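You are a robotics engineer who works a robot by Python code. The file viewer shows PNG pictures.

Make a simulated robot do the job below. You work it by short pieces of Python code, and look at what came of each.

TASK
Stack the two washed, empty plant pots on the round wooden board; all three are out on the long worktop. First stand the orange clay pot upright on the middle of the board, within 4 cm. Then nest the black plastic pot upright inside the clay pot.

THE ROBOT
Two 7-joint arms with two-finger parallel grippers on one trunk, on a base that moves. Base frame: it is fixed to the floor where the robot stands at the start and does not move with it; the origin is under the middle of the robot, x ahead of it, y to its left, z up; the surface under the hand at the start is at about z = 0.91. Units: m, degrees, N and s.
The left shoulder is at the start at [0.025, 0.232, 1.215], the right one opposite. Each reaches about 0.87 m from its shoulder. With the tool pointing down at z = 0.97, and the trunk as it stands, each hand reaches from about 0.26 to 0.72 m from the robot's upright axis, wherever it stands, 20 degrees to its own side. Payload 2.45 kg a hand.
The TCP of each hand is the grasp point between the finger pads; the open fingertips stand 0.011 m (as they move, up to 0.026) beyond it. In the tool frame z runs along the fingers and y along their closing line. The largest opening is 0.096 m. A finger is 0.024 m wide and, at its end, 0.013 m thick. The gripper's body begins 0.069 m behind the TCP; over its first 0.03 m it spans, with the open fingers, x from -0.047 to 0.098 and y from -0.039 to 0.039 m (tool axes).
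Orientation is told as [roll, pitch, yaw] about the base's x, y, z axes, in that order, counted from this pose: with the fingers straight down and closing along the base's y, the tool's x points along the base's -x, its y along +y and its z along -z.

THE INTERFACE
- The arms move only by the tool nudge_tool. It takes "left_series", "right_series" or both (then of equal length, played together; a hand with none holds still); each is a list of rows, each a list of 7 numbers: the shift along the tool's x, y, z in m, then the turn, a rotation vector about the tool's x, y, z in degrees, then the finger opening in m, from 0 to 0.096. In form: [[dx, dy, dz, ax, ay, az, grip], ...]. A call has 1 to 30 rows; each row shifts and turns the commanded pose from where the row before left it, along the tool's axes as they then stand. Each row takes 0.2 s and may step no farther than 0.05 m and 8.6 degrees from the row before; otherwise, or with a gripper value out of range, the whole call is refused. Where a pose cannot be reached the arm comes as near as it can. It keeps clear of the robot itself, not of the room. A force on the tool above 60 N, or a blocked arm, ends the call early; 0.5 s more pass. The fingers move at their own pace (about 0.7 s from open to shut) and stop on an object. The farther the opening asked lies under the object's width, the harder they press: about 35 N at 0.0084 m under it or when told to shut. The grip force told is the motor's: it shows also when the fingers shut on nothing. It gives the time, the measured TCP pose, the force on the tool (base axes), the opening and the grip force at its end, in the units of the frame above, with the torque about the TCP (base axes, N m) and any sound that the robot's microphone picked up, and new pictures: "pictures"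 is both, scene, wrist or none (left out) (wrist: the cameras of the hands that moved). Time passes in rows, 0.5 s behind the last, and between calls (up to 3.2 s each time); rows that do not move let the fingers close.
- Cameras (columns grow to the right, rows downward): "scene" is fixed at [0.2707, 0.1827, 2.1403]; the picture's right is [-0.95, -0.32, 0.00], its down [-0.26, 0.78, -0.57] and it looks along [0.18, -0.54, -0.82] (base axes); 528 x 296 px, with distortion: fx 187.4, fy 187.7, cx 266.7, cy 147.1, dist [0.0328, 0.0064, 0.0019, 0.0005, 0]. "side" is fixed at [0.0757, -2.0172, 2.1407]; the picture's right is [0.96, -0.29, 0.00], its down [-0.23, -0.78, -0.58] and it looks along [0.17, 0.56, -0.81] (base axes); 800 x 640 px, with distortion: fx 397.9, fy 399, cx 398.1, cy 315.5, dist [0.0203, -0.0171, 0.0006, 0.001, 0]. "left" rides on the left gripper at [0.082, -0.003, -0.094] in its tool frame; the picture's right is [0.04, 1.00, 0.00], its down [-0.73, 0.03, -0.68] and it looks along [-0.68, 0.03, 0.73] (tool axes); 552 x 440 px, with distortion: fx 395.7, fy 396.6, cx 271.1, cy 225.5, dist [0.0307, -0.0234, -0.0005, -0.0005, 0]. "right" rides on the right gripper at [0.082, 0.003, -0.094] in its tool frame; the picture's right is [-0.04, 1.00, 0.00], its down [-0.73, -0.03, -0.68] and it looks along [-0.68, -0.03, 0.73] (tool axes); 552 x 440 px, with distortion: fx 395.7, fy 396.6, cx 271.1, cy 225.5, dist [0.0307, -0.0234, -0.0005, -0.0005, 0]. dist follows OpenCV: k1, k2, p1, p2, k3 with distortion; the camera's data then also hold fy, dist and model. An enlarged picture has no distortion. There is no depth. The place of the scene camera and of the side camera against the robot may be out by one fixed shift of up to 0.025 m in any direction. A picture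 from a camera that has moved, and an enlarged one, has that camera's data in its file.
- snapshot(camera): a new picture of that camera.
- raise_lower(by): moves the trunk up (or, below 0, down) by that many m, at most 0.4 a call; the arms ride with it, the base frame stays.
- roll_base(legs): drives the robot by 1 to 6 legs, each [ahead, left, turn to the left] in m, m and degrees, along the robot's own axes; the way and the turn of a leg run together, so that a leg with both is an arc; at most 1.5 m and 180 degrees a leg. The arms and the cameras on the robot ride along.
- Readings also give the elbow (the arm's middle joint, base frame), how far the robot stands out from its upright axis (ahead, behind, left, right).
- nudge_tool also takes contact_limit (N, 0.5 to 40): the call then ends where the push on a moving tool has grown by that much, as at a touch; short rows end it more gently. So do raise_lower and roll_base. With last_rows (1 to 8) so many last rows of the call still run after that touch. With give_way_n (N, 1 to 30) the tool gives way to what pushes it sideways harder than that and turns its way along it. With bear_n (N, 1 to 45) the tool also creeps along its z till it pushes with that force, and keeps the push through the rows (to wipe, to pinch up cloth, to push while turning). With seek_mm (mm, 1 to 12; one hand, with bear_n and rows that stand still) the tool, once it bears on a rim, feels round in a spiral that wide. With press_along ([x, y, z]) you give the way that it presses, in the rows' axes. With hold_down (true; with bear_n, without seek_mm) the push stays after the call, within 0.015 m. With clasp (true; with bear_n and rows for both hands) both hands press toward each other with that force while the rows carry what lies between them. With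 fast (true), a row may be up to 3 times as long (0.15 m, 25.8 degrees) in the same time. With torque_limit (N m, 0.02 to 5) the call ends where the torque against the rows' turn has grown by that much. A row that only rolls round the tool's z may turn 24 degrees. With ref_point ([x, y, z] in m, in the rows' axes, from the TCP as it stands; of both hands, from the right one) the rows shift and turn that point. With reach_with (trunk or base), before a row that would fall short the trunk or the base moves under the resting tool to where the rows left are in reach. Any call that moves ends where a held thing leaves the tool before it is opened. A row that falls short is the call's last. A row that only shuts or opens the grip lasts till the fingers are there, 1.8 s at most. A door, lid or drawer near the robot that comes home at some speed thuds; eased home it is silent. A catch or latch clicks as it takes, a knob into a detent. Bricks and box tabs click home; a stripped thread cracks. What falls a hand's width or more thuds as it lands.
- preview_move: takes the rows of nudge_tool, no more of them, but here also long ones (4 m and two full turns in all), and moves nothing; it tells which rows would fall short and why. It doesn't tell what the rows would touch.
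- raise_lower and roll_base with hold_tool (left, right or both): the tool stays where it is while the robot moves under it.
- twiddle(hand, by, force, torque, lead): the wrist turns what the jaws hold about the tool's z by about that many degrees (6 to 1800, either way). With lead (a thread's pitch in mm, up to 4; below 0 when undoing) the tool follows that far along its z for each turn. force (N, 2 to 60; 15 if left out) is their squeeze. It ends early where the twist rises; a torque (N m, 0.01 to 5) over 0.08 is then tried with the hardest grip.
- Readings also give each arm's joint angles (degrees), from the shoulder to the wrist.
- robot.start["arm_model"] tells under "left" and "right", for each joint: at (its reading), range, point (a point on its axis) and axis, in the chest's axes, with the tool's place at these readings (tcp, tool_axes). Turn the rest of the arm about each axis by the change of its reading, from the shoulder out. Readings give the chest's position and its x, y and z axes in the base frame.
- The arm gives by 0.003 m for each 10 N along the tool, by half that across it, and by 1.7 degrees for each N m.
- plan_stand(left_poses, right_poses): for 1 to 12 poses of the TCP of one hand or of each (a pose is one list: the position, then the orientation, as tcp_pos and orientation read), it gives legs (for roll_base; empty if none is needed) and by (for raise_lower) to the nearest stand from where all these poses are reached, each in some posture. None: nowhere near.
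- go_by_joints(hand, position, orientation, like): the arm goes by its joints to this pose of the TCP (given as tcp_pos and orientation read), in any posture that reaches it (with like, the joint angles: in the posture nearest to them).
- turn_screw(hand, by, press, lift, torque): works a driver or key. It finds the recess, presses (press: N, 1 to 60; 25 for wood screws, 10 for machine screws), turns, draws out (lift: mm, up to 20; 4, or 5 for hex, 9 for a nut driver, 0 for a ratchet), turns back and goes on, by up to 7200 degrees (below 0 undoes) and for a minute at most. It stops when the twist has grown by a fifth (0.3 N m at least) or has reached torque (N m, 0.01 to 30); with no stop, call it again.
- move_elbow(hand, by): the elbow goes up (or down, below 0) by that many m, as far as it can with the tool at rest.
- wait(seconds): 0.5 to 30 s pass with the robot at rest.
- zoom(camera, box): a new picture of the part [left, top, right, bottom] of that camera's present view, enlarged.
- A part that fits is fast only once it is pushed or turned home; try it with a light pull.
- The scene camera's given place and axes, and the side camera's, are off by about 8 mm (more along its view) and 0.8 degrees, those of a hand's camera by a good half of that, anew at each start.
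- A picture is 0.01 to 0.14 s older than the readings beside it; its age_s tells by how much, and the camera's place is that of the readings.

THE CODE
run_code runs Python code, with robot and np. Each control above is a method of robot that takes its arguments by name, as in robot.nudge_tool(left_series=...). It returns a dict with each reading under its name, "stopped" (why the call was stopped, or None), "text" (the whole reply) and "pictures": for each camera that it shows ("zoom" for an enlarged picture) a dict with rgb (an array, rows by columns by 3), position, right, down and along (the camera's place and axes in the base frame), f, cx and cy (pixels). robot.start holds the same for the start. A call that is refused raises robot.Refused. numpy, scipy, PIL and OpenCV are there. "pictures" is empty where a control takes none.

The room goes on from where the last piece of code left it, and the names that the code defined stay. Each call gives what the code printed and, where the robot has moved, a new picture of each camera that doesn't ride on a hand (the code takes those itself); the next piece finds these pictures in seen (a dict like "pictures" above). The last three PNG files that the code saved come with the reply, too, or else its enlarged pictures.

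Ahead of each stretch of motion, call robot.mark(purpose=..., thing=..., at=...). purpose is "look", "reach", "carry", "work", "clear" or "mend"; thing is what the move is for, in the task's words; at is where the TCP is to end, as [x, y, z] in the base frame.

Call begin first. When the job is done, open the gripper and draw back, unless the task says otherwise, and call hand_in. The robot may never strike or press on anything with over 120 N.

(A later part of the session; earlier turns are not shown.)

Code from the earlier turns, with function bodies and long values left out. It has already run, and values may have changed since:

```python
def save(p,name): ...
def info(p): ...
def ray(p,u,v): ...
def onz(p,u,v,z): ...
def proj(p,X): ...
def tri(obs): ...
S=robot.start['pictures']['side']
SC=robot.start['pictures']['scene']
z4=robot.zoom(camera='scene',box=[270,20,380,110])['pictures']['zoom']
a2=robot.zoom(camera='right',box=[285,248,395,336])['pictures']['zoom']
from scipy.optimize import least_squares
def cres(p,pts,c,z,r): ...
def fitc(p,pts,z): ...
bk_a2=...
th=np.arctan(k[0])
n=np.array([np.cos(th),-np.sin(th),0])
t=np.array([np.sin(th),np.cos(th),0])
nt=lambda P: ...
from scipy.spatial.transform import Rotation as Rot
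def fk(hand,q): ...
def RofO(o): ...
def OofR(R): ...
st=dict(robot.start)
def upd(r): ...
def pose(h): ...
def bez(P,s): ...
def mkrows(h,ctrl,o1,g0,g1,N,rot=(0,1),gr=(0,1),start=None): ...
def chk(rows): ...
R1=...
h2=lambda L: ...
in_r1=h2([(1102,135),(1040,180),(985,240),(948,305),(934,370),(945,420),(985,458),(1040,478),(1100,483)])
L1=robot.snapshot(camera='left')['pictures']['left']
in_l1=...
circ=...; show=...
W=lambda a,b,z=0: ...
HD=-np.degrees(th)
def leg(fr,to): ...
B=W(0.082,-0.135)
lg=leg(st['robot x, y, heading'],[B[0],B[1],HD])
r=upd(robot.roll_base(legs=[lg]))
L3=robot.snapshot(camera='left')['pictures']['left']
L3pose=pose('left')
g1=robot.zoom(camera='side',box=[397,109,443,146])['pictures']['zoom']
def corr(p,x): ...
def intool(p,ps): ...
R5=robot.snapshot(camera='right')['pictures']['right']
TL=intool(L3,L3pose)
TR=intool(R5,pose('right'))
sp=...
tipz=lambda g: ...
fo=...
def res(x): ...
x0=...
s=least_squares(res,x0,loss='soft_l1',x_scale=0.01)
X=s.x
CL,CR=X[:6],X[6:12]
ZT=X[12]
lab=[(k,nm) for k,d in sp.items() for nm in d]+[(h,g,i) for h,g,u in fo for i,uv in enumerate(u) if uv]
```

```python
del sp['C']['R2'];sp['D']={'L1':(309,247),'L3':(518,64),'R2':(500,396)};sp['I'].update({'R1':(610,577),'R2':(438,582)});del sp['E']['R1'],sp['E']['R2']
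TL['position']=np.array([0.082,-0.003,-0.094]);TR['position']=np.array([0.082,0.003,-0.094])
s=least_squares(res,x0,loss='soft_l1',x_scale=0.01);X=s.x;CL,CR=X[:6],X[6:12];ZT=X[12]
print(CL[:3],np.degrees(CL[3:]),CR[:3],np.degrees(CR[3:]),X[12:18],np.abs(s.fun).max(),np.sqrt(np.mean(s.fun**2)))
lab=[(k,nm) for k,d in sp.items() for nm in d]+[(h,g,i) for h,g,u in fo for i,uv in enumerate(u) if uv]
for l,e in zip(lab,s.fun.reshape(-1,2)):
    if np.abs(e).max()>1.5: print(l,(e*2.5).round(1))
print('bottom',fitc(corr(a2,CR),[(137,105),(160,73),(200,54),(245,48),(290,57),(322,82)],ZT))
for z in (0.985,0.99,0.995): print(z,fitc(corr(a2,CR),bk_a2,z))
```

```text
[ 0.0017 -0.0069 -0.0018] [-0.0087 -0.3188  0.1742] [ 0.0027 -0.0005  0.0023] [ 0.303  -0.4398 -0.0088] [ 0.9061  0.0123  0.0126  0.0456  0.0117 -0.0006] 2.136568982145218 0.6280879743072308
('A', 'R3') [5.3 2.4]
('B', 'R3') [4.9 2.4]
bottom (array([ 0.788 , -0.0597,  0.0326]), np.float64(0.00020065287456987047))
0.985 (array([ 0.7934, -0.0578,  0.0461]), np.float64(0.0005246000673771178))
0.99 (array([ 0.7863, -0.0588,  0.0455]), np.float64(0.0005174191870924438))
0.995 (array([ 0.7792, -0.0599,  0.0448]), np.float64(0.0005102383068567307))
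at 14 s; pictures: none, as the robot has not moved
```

```python
yaw=55;u=np.array([-np.sin(np.radians(yaw)),np.cos(np.radians(yaw)),0]);G=np.array([0.789,-0.058,1.035])+0.0445*u
rl=mkrows('left',[[0.73,-0.03,1.16],G],[0,0,yaw],0.06,0.034,12,rot=(0,0.9),gr=(0,0.7));chk(rl)
pv=robot.preview_move(left_series=rl)['text'];print(pv)
if 'short' not in pv:
    robot.mark(purpose='reach',thing='black plastic pot',at=[float(G[0]),float(G[1]),1.005])
    r=upd(robot.nudge_tool(left_series=rl));print(r['text'])
    L4=corr(robot.snapshot(camera='left')['pictures']['left'],CL);show(L4,'l4.png',[circ([0.789,-0.058,0.99],0.0455),circ([0.789,-0.058,0.907],0.033)])
    g2=robot.zoom(camera='side',box=[387,95,447,143])['pictures']['zoom']; save(g2,'g2.png')
```

```text
max step 0.0368 6.24
every row is in reach
time_s: 16.6
left_tcp_pos: [0.7551, -0.03, 1.0326]
left_orientation: [0.2, -0.1, 55.3]
left_wrist_force: [-0.1, -1.1, -0.6]
left_torque: [0.0, 0.02, 0.02]
left_finger_gap: 0.0354
left_gripper_force: 0.1
left_joint angles: [98.8, 19.5, -104.0, 41.1, -76.9, 87.5, -94.7]
left_elbow: [0.4573, 0.1048, 1.2513]
right_tcp_pos: [0.424, -0.4181, 1.1491]
right_orientation: [-0.4, -0.2, -9.7]
right_wrist_force: [0.0, 0.2, -4.6]
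right_torque: [-0.24, 0.04, 0.01]
right_finger_gap: 0.0075
right_gripper_force: 35.1
right_joint angles: [111.2, 49.7, -88.3, 115.2, -71.8, 99.7, -112.9]
right_elbow: [0.2285, -0.6598, 1.2973]
left joints allow a turn about the tool's z of: [70.0, -270.0]
trunk travel left (down, up): [-0.382, 0.185]
robot x, y, heading: [0.0541, -0.1517, -9.7]
stands out: [0.719, 0.305, 0.39, 0.541]
chest position: [0.0658, -0.1541, 1.2129]
chest axes: [[0.9853, -0.1683, -0.0305], [0.1684, 0.9857, 0.0008], [0.0299, -0.0059, 0.9995]]
at 17 s; pictures: scene, side, l4.png, g2.png
```

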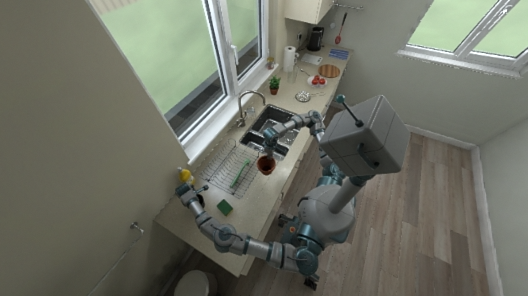

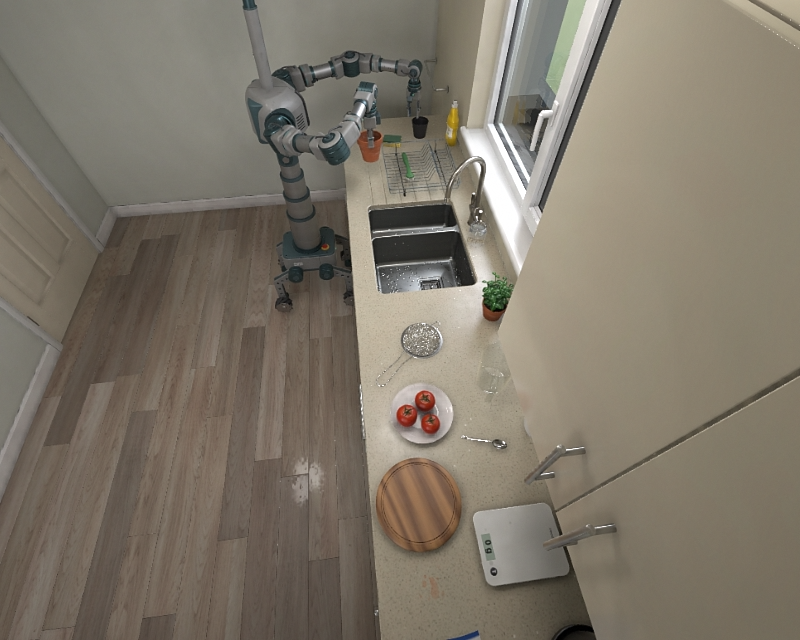

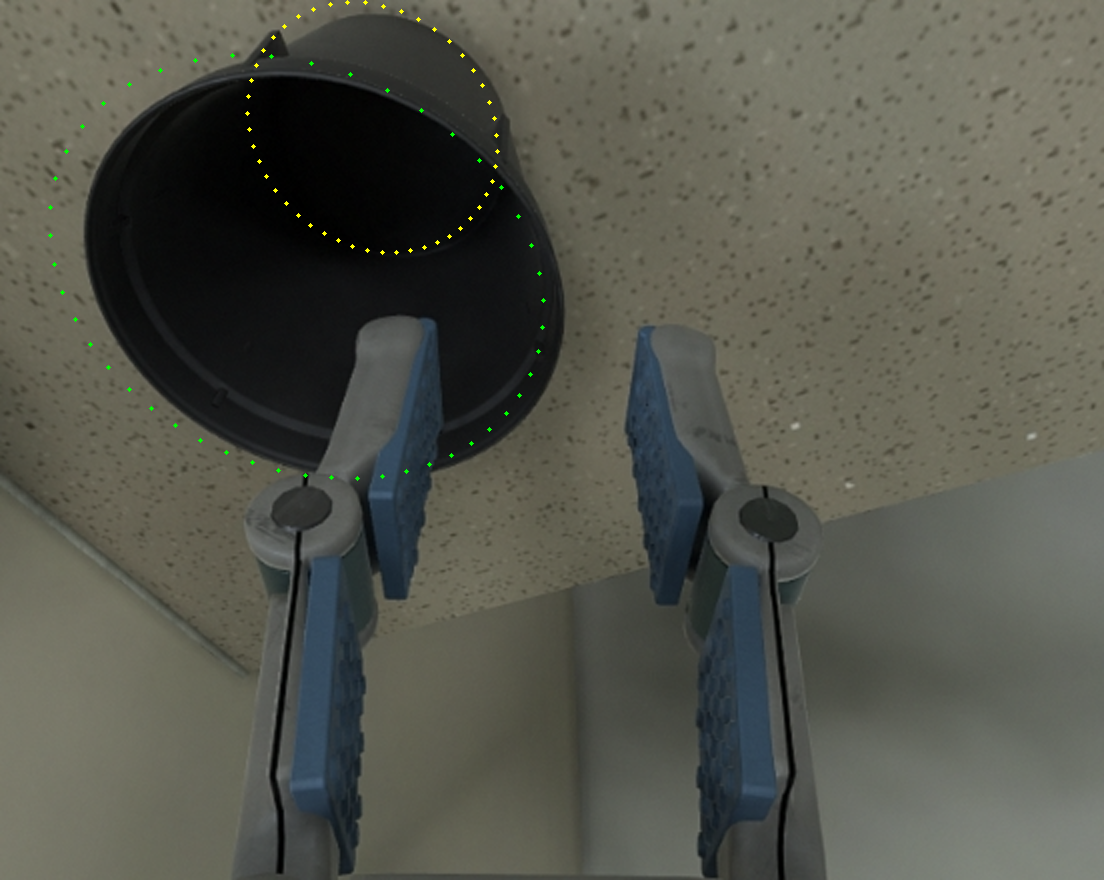

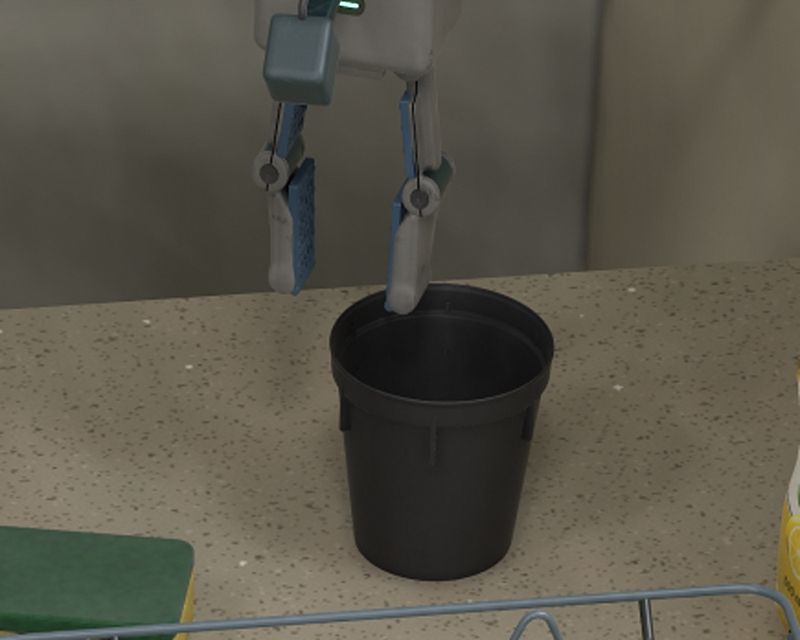

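```python
bk_l4=h2([(85,235),(100,160),(150,103),(220,74),(290,69),(370,85),(450,124),(515,190),(552,260),(560,320),(540,390),(490,445),(450,466),(290,470),(210,435),(140,370),(98,300)])
for z in (0.982,0.986,0.99): print(z,fitc(L4,bk_l4,z))
for z in (0.903,0.906,0.91): print('bot',z,fitc(L4,h2([(330,22),(380,14),(430,28),(470,58),(497,100)]),z))
for i,k in enumerate(sp):
    if k in 'FG': print(k,proj(L4,[X[18+2*i],X[19+2*i],ZT])*2+.5)
# side camera against the finger pivots
p,R=pose('left');g=0.0354
pv_=[p+R@np.array([0.0123,sg*(g/2+0.0126),tipz(g)-0.0456]) for sg in (1,-1)]
pp=proj(g2,pv_);off=np.array([[269,173],[420,198]])-pp;print(off)
g2c=dict(g2);g2c['cx']+=off[:,0].mean();g2c['cy']+=off[:,1].mean()
rim_g2=[(330,343),(440,284),(553,345),(440,404),(370,390),(515,389),(365,300),(515,302)]
for z in (0.982,0.986,0.99): print(z,fitc(g2c,rim_g2,z))
for z in (0.903,0.906,0.91): print('bot',z,fitc(g2c,[(356,545),(385,571),(435,580),(485,568),(511,543)],z))
```

```text
0.982 (array([ 0.7908, -0.0515,  0.0473]), np.float64(0.0009375804711429861))
0.986 (array([ 0.7883, -0.053 ,  0.0459]), np.float64(0.000910642502321618))
0.99 (array([ 0.7858, -0.0546,  0.0446]), np.float64(0.0008837045333959098))
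bot 0.903 (array([ 0.7876, -0.0539,  0.0322]), np.float64(2.744602371531485e-05))
bot 0.906 (array([ 0.7865, -0.0546,  0.0317]), np.float64(2.7068708085505044e-05))
bot 0.91 (array([ 0.785 , -0.0556,  0.0311]), np.float64(2.6565620564234643e-05))
F [[1033.2863  434.4227]]
G [[793.1082 423.2397]]
[[-10.4362 -42.3321]
 [ -6.4869 -42.6464]]
0.982 (array([ 0.7912, -0.0413,  0.0452]), np.float64(0.0005873219015518974))
0.986 (array([ 0.7888, -0.0481,  0.0451]), np.float64(0.0005852943813565437))
0.99 (array([ 0.7863, -0.0549,  0.0449]), np.float64(0.0005832668612092487))
bot 0.903 (array([ 0.7891, -0.0475,  0.0329]), np.float64(0.0006623777754059118))
bot 0.906 (array([ 0.7874, -0.0522,  0.0329]), np.float64(0.0006607722705504956))
bot 0.91 (array([ 0.7851, -0.0586,  0.0328]), np.float64(0.0006586315974372592))
at 17 s; pictures: none, as the robot has not moved
```

```python
G=np.array([0.7865,-0.054,1.0035])+0.0436*u
rl=mkrows('left',[G],[0,0,55],0.034,0.02,4)+[[0,0,0,0,0,0,0.012],[0,0,0,0,0,0,0.0]]
r=upd(robot.nudge_tool(left_series=rl));print(r['text'])
L5=corr(robot.snapshot(camera='left')['pictures']['left'],CL);show(L5,'l5.png',[circ([0.7865,-0.054,0.989],0.045),circ([0.7865,-0.054,0.907],0.0322)])
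g3=robot.zoom(camera='side',box=[387,95,447,143])['pictures']['zoom']; save(g3,'g3.png')
```

```text
time_s: 18.7
left_tcp_pos: [0.7496, -0.0299, 1.0054]
left_orientation: [-0.8, 0.4, 54.8]
left_wrist_force: [0.9, -0.8, 3.1]
left_mean force: [0.51, -0.19, 2.08]
left_torque: [-0.23, -0.38, 0.02]
left_finger_gap: 0.0051
left_gripper_force: 33.4
left_joint angles: [96.7, 21.4, -104.0, 44.7, -77.6, 84.1, -93.4]
left_elbow: [0.4605, 0.1149, 1.2384]
right_tcp_pos: [0.4236, -0.4181, 1.1492]
right_orientation: [-0.4, -0.2, -9.7]
right_wrist_force: [1.0, -1.6, -5.6]
right_mean force: [0.19, 0.35, -5.38]
right_torque: [-0.29, 0.05, 0.01]
right_finger_gap: 0.0075
right_gripper_force: 34.5
right_joint angles: [111.1, 49.7, -88.3, 115.2, -71.9, 99.7, -112.9]
right_elbow: [0.2285, -0.6598, 1.2973]
left joints allow a turn about the tool's z of: [70.0, -270.0]
trunk travel left (down, up): [-0.382, 0.185]
robot x, y, heading: [0.0541, -0.1518, -9.7]
stands out: [0.714, 0.305, 0.402, 0.541]
chest position: [0.065, -0.1538, 1.2142]
chest axes: [[0.9853, -0.1683, -0.03], [0.1684, 0.9857, 0.0009], [0.0294, -0.006, 0.9996]]
at 19 s; pictures: scene, side, l5.png, g3.png
```

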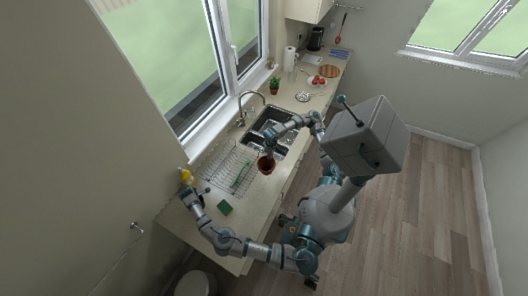

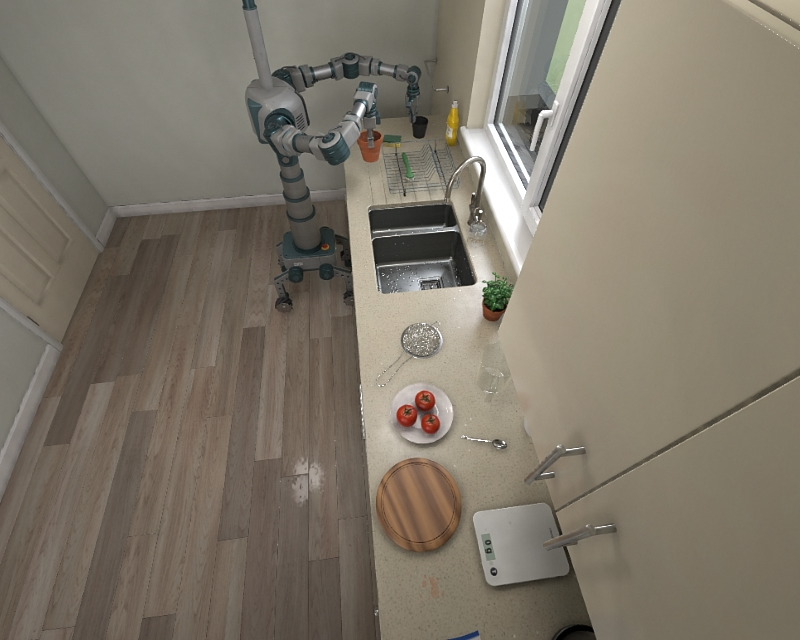

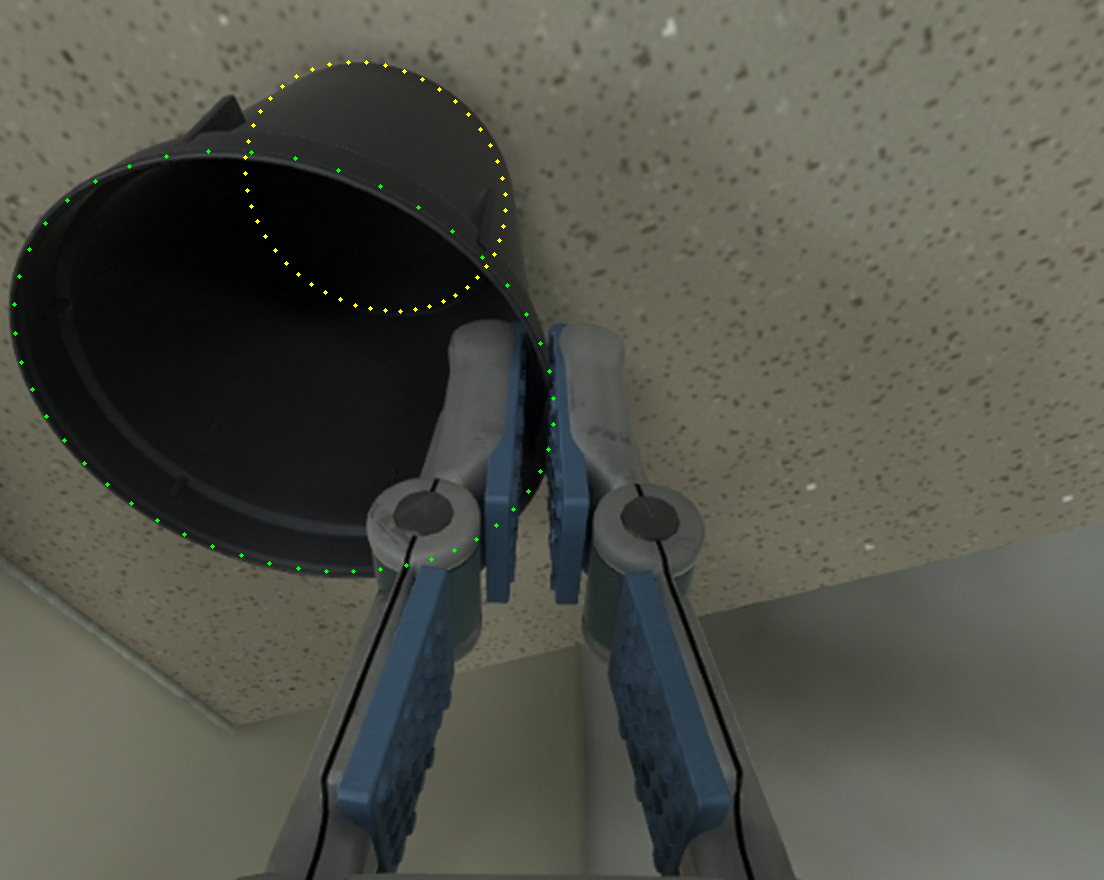

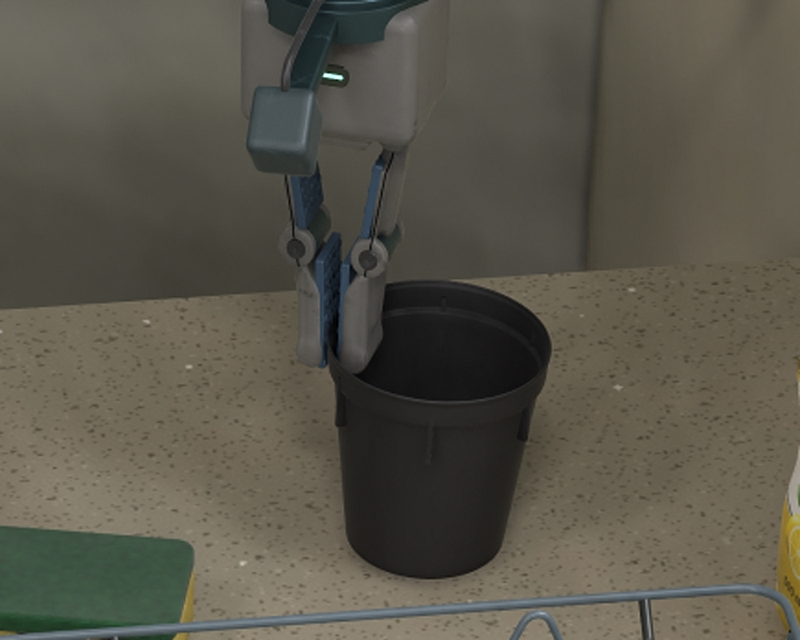

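```python
CARRY_L=W(0.078+0.40,-0.141+0.17,1.13)
robot.mark(purpose='carry',thing='black plastic pot',at=[float(v) for v in CARRY_L])
rl=[[0,0,-d,0,0,0,0.0] for d in (0.005,0.012,0.016,0.012,0.005)]
r=upd(robot.nudge_tool(left_series=rl));print(r['text'])
L6=corr(robot.snapshot(camera='left')['pictures']['left'],CL);show(L6,'l6.png')
g4=robot.zoom(camera='side',box=[387,95,447,143])['pictures']['zoom']; save(g4,'g4.png')
```

```text
time_s: 20.9
left_tcp_pos: [0.7477, -0.0276, 1.0542]
left_orientation: [-0.1, 0.4, 54.8]
left_wrist_force: [-0.2, -0.7, -1.4]
left_torque: [0.01, 0.01, -0.03]
left_finger_gap: 0.0039
left_gripper_force: 32.9
left_joint angles: [100.7, 21.4, -103.0, 44.2, -76.8, 89.2, -93.9]
left_elbow: [0.4583, 0.1165, 1.263]
right_tcp_pos: [0.4241, -0.4178, 1.1491]
right_orientation: [-0.5, -0.2, -9.7]
right_wrist_force: [-0.4, -0.4, -5.0]
right_torque: [-0.25, 0.03, 0.05]
right_finger_gap: 0.0075
right_gripper_force: 35.0
right_joint angles: [111.1, 49.7, -88.3, 115.2, -71.8, 99.7, -112.9]
right_elbow: [0.2285, -0.6598, 1.2973]
left joints allow a turn about the tool's z of: [70.0, -270.0]
trunk travel left (down, up): [-0.382, 0.185]
robot x, y, heading: [0.0541, -0.1517, -9.7]
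stands out: [0.713, 0.305, 0.401, 0.541]
chest position: [0.0653, -0.1528, 1.2134]
chest axes: [[0.9853, -0.1683, -0.0305], [0.1684, 0.9857, 0.0006], [0.0299, -0.0057, 0.9995]]
at 21 s; pictures: scene, side, l6.png, g4.png
```

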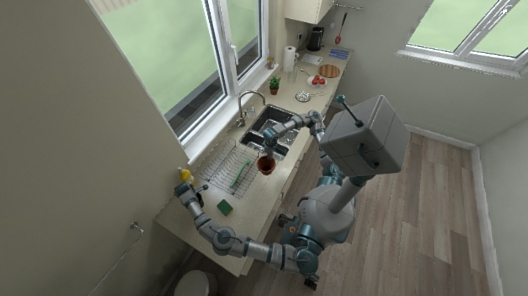

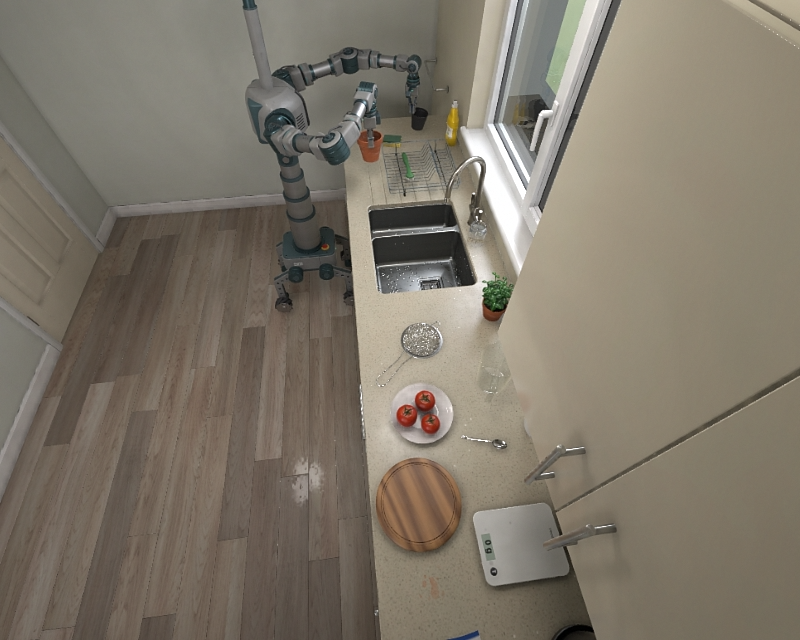

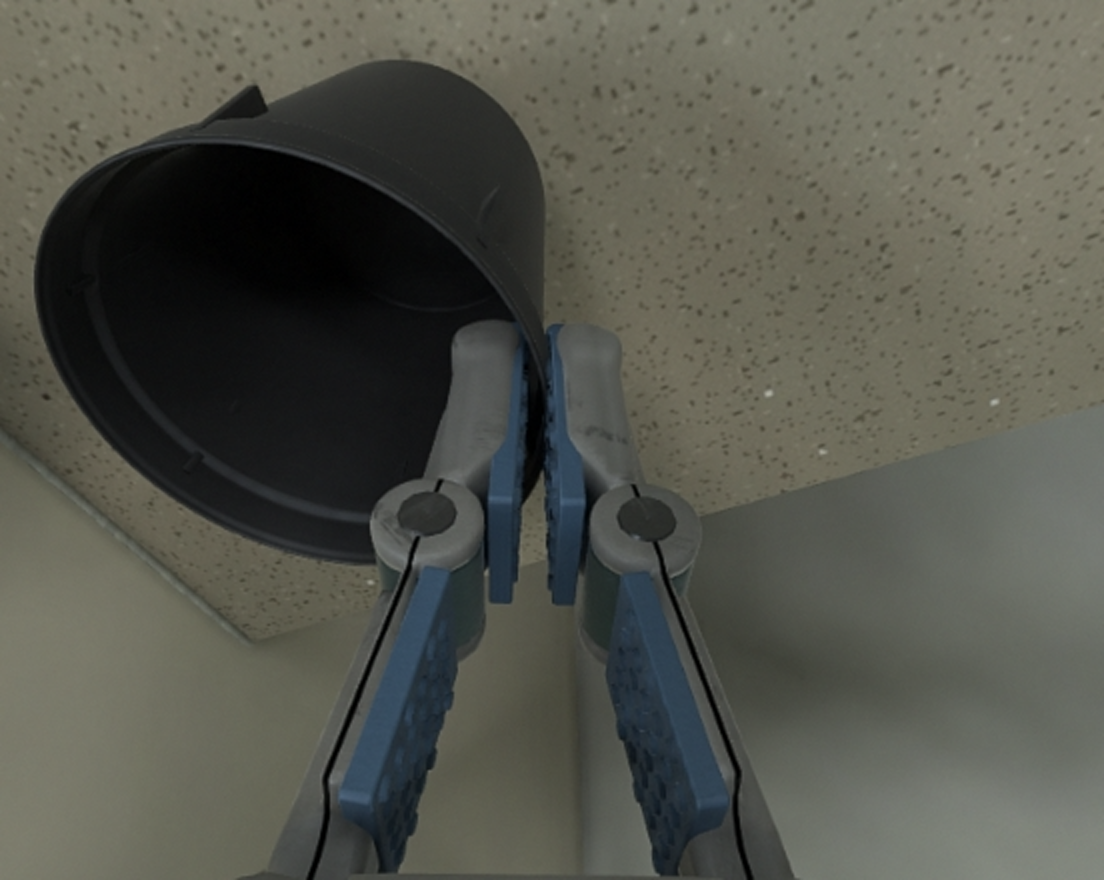

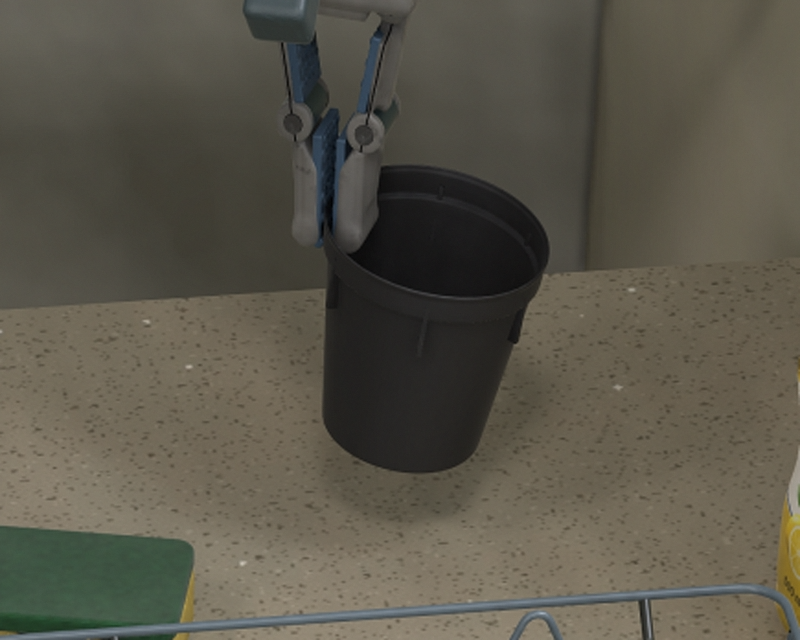

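```python
TLc=corr(TL,CL);TRc=corr(TR,CR)
def planer(p,pts,c,a,r):
    o=[]
    for uv in pts:
        O,d=ray(p,*uv);P=O+d*((c-O)@a)/(d@a);o.append(np.linalg.norm(P-c)-r)
    return np.array(o)
def fitpot(cam,rim,bot,rr_,rb,H,c0):
    def f(x):
        a=np.array([x[3],x[4],1.]);a/=np.linalg.norm(a)
        return np.r_[planer(cam,rim,x[:3],a,rr_),planer(cam,bot,x[:3]+H*a,a,rb)]
    s=least_squares(f,[*c0,0,0],x_scale=[.01,.01,.01,.1,.1]);a=np.array([s.x[3],s.x[4],1.]);a/=np.linalg.norm(a)
    print('c',s.x[:3],'axis',a,np.degrees(np.arcsin(a[:2])),'res',np.abs(s.fun).max());return s.x[:3],a
rim6=h2([(35,280),(52,218),(105,163),(200,138),(300,153),(400,198),(480,262),(525,330),(360,565),(270,546),(170,493),(90,416),(48,345)])
bot6=h2([(360,66),(400,60),(450,74),(500,110),(530,155),(544,205)])
cB,aB=fitpot(TLc,rim6,bot6,0.045,0.032,0.082,[0,-0.045,0.02])
rim3=h2([(575,268),(620,200),(700,130),(790,78),(880,48),(980,37),(1070,48),(1100,505),(1000,557),(900,585),(800,593),(730,584)])
rim4=h2([(575,275),(620,207),(700,131),(790,76),(880,44),(980,31),(1070,43),(1100,460),(1000,526),(900,567),(800,583),(730,578)])
print('before lift');c_,a_=fitpot(TRc,rim3,h2([(617,78),(640,42),(682,5)]),0.0518,0.037,0.105,[0,0.055,0.005])
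print('after lift');cC,aC=fitpot(TRc,rim4,h2([(590,88),(612,45),(655,5)]),0.0518,0.037,0.105,[0,0.055,0.005])
def circ3(c,a,r,N=48):
    e1=np.cross(a,[1,0,0]);e1/=np.linalg.norm(e1);e2=np.cross(a,e1);w=np.linspace(0,2*np.pi,N,endpoint=False)
    return c+r*(np.outer(np.cos(w),e1)+np.outer(np.sin(w),e2))
R6=robot.snapshot(camera='right')['pictures']['right'];q=dict(TRc);q['rgb']=R6['rgb']
show(q,'r6.png',[circ3(cC,aC,0.0518),circ3(cC+0.105*aC,aC,0.037),circ3(cC+0.098*aC,aC,0.032)])
for z in (1.008,1.012,1.016): print(z,fitc(corr(L1,CL),in_l1,z),fitc(corr(R1,CR),in_r1,z))
```

```text
c [-0.0014 -0.0424  0.0197] axis [-0.0086  0.1452  0.9894] [-0.4915  8.3461] res 0.0006365308508108763
before lift
c [0.0007 0.0526 0.0065] axis [0.0179 0.0265 0.9995] [1.026  1.5162] res 0.0013039729610275289
after lift
c [-0.0003  0.0531  0.0109] axis [ 0.0031 -0.0513  0.9987] [ 0.1754 -2.9406] res 0.0005694896746900185
1.008 (array([0.4876, 0.0635, 0.0512]), np.float64(0.0010971449711798045)) (array([0.4898, 0.0663, 0.0527]), np.float64(0.0004733788634591618))
1.012 (array([0.486 , 0.0642, 0.0506]), np.float64(0.0010845204575730544)) (array([0.4871, 0.0627, 0.0513]), np.float64(0.0004605908425459465))
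1.016 (array([0.4843, 0.0649, 0.0501]), np.float64(0.0010718959441503723)) (array([0.4844, 0.0591, 0.0498]), np.float64(0.0004478028214863414))
at 21 s; pictures: r6.png
```

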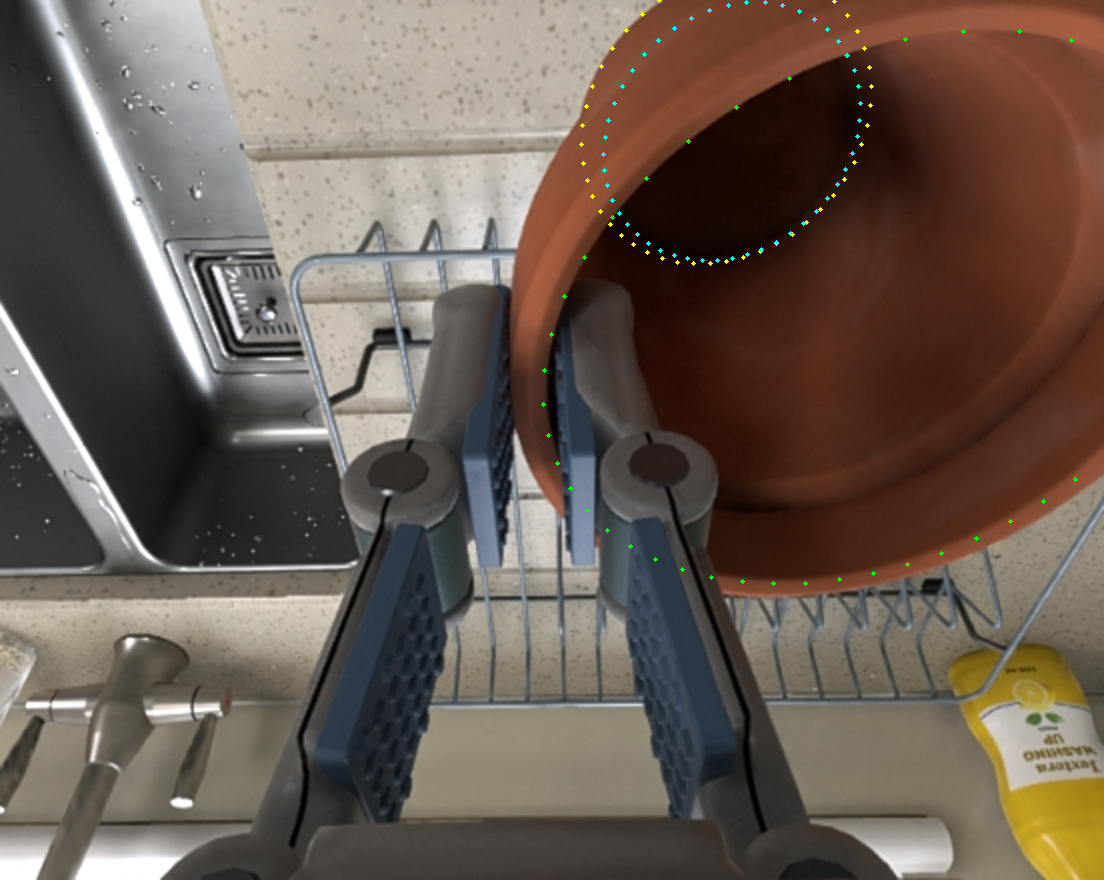

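```python
def upright(a,yaw):
    # tool orientation in which the pot's axis a (tool frame) points straight down
    v=np.cross(a,[0,0,1.]);ang=np.arcsin(np.linalg.norm(v))
    return RofO([0,0,yaw])@Rot.from_rotvec(v/np.linalg.norm(v)*ang).as_matrix()
RB=upright(aB,48);print(RB@aB,OofR(RB))
p,_=pose('left')
rl=mkrows('left',[p+[-0.06,0.01,0.06],CARRY_L],RB,0,0,12);chk(rl)
pv=robot.preview_move(left_series=rl)['text'];print(pv)
if 'short' not in pv:
    r=upd(robot.nudge_tool(left_series=rl));print(r['text'])
k1=robot.zoom(camera='side',box=[200,380,450,640])['pictures']['zoom']; save(k1,'k1.png')
k2=robot.zoom(camera='scene',box=[290,30,440,170])['pictures']['zoom']; show(k2,'k2.png')
print('board by scene',nt(onz(z4,278,164,0.925)),'tap',nt(tri([(S,447,203),(SC,264,104)])[0]))
q=dict(TLc);q['rgb']=robot.snapshot(camera='left')['pictures']['left']['rgb'];show(q,'l7.png',[circ3(cB,aB,0.045),circ3(cB+0.082*aB,aB,0.032)])
```

```text
[-0.  0. -1.] [-8.3464  0.4915 47.9641]
max step 0.0357 1.32
every row is in reach
time_s: 24.5
left_tcp_pos: [0.478, -0.0513, 1.1305]
left_orientation: [-8.1, 0.2, 48.1]
left_wrist_force: [0.7, 0.0, 0.0]
left_torque: [0.01, 0.01, 0.01]
left_finger_gap: 0.0039
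left_gripper_force: 33.2
left_joint angles: [118.4, 50.2, -98.6, 122.7, -74.2, 84.6, -50.5]
left_elbow: [0.3755, 0.2773, 1.3209]
right_tcp_pos: [0.4251, -0.4183, 1.1502]
right_orientation: [-0.5, -0.2, -9.7]
right_wrist_force: [-0.6, -0.4, -5.5]
right_torque: [-0.26, 0.07, -0.03]
right_finger_gap: 0.0075
right_gripper_force: 34.8
right_joint angles: [111.2, 49.6, -88.3, 114.9, -71.8, 99.8, -113.1]
right_elbow: [0.2291, -0.6609, 1.2996]
left joints allow a turn about the tool's z of: [120.0, -240.0]
trunk travel left (down, up): [-0.382, 0.185]
robot x, y, heading: [0.054, -0.1517, -9.7]
stands out: [0.459, 0.305, 0.545, 0.54]
chest position: [0.0646, -0.151, 1.2133]
chest axes: [[0.9853, -0.1683, -0.0298], [0.1683, 0.9857, 0.0003], [0.0294, -0.0053, 0.9996]]
board by scene [ 0.5096 -1.7162  0.925 ] tap [ 0.7642 -0.7373  1.123 ]
at 24 s; pictures: scene, side, k1.png, k2.png, l7.png
```

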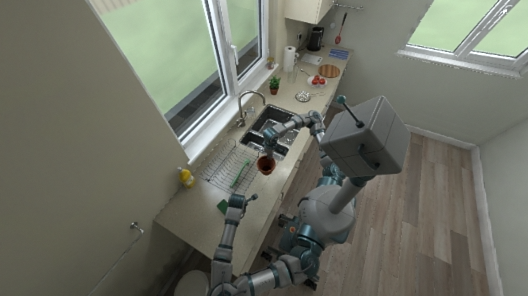

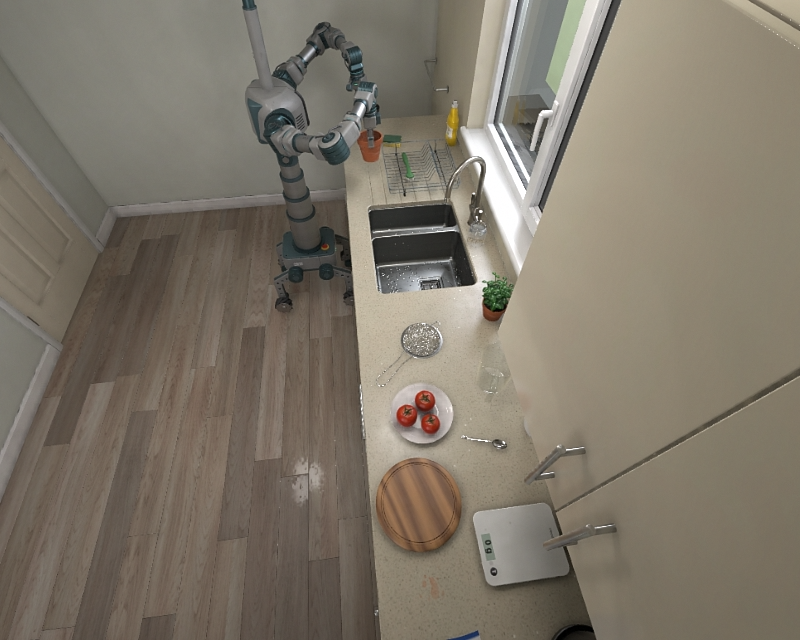

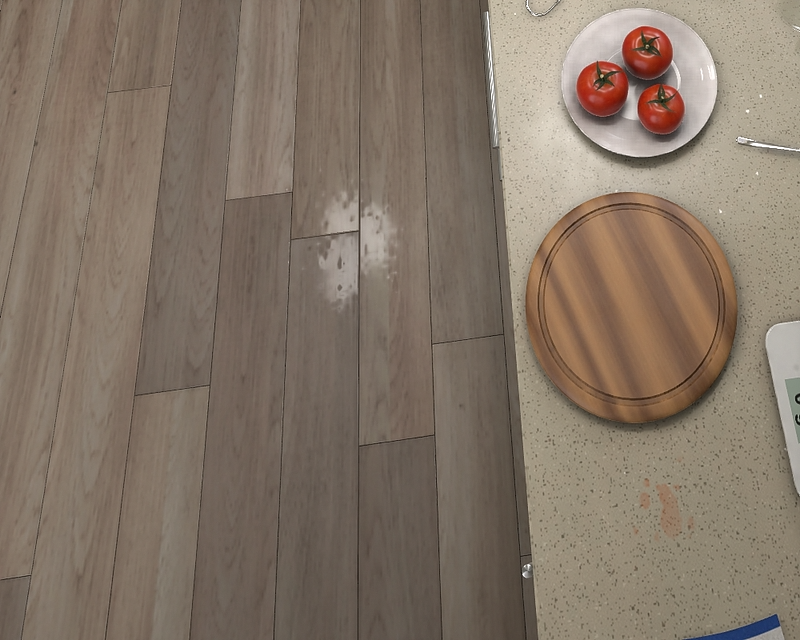

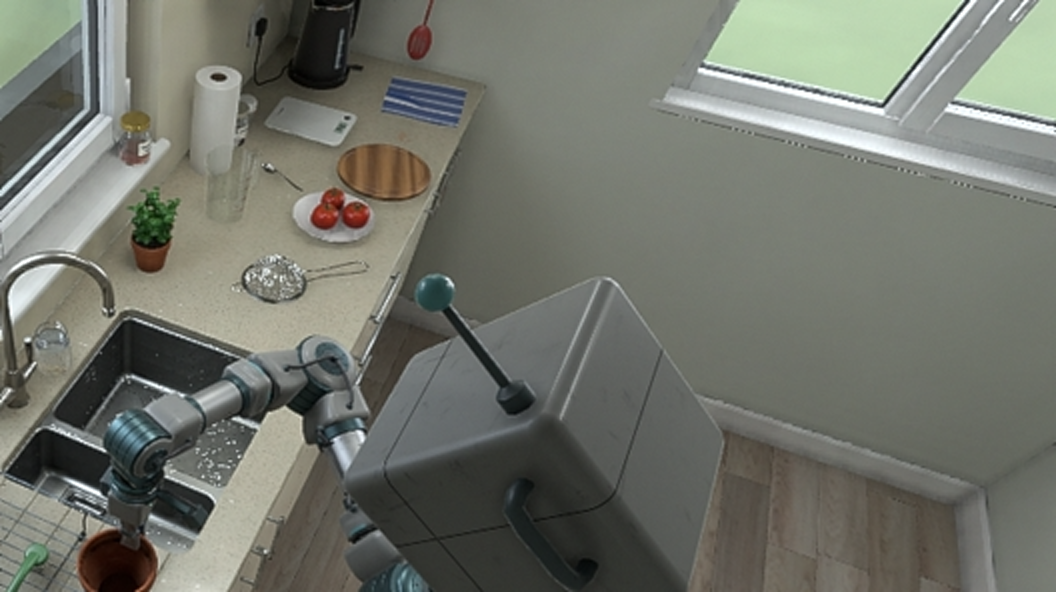

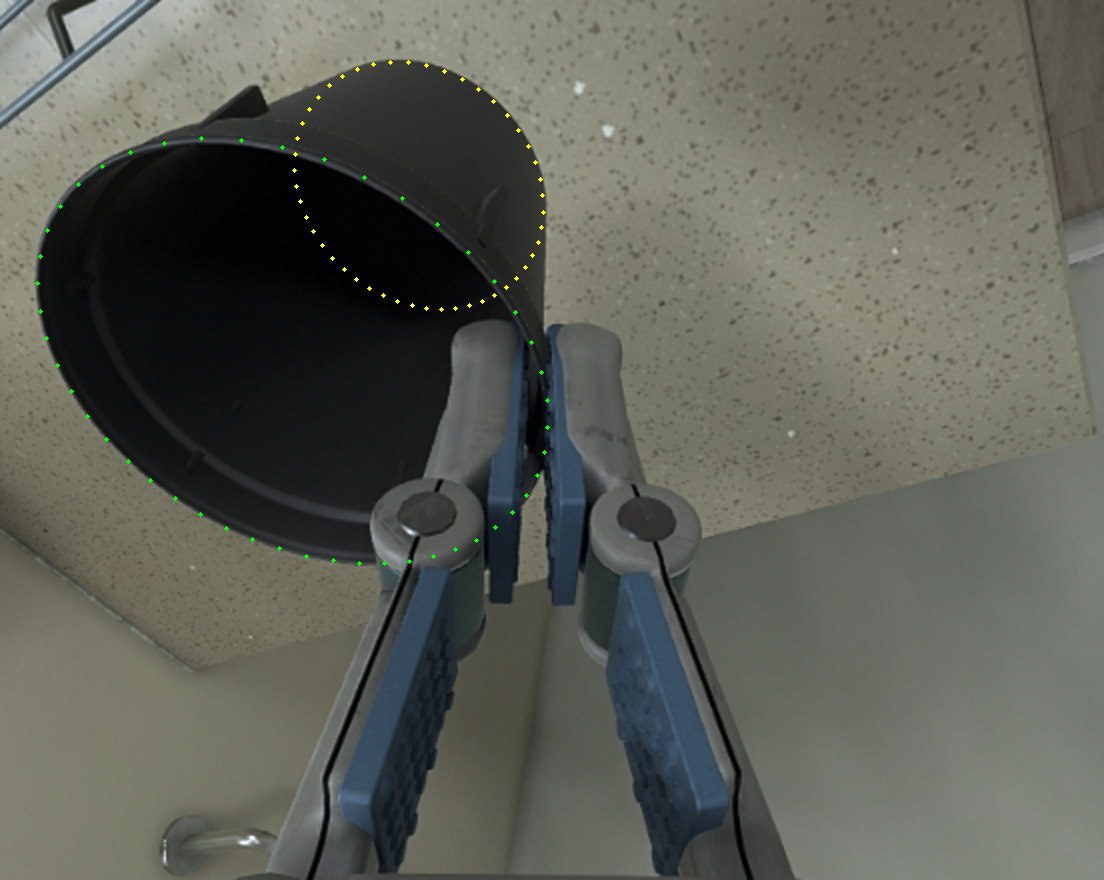

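```python
B=W(0.02,-1.615);lg=leg(st['robot x, y, heading'],[B[0],B[1],HD]);print(lg)
robot.mark(purpose='carry',thing='orange clay pot',at=[float(v) for v in W(0.43,-1.815,1.15)])
r=upd(robot.roll_base(legs=[lg]));print(r['text'])
bx=st['robot x, y, heading'];print(nt(np.array([bx[0],bx[1],0])))
R7=corr(robot.snapshot(camera='right')['pictures']['right'],CR);show(R7,'r7.png',[circ([0.1965,-1.815,0.925],0.106,96)])
m1=robot.zoom(camera='side',box=[310,380,560,580])['pictures']['zoom']; save(m1,'m1.png')
m2=robot.zoom(camera='scene',box=[280,10,420,100])['pictures']['zoom']; show(m2,'m2.png')
```

```text
[-0.054962573209189736, -1.4743496136588174, 0.24969970107104447]
time_s: 31.7
left_tcp_pos: [0.1775, -1.5018, 1.1276]
left_orientation: [-8.4, 0.3, 48.4]
left_wrist_force: [-0.2, -0.2, -0.6]
left_torque: [0.04, 0.03, -0.05]
left_finger_gap: 0.0039
left_gripper_force: 32.5
left_joint angles: [118.3, 50.8, -98.5, 123.1, -74.4, 84.4, -50.7]
left_elbow: [0.0717, -1.1695, 1.3186]
right_tcp_pos: [0.1293, -1.8689, 1.15]
right_orientation: [-0.4, -0.3, -9.2]
right_wrist_force: [-0.5, -1.4, -4.5]
right_torque: [-0.23, 0.02, -0.02]
right_finger_gap: 0.0075
right_gripper_force: 35.5
right_joint angles: [111.2, 49.3, -88.3, 114.8, -71.8, 99.8, -112.9]
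right_elbow: [-0.0661, -2.1136, 1.2983]
trunk travel left (down, up): [-0.381, 0.185]
robot x, y, heading: [-0.2437, -1.6048, -9.4]
stands out: [0.459, 0.307, 0.544, 0.542]
chest position: [-0.2343, -1.6079, 1.2136]
chest axes: [[0.9865, -0.161, -0.0299], [0.1612, 0.9869, 0.0029], [0.029, -0.0076, 0.9995]]
[ 0.0231 -1.623   0.    ]
at 32 s; pictures: scene, side, r7.png, m1.png, m2.png
```

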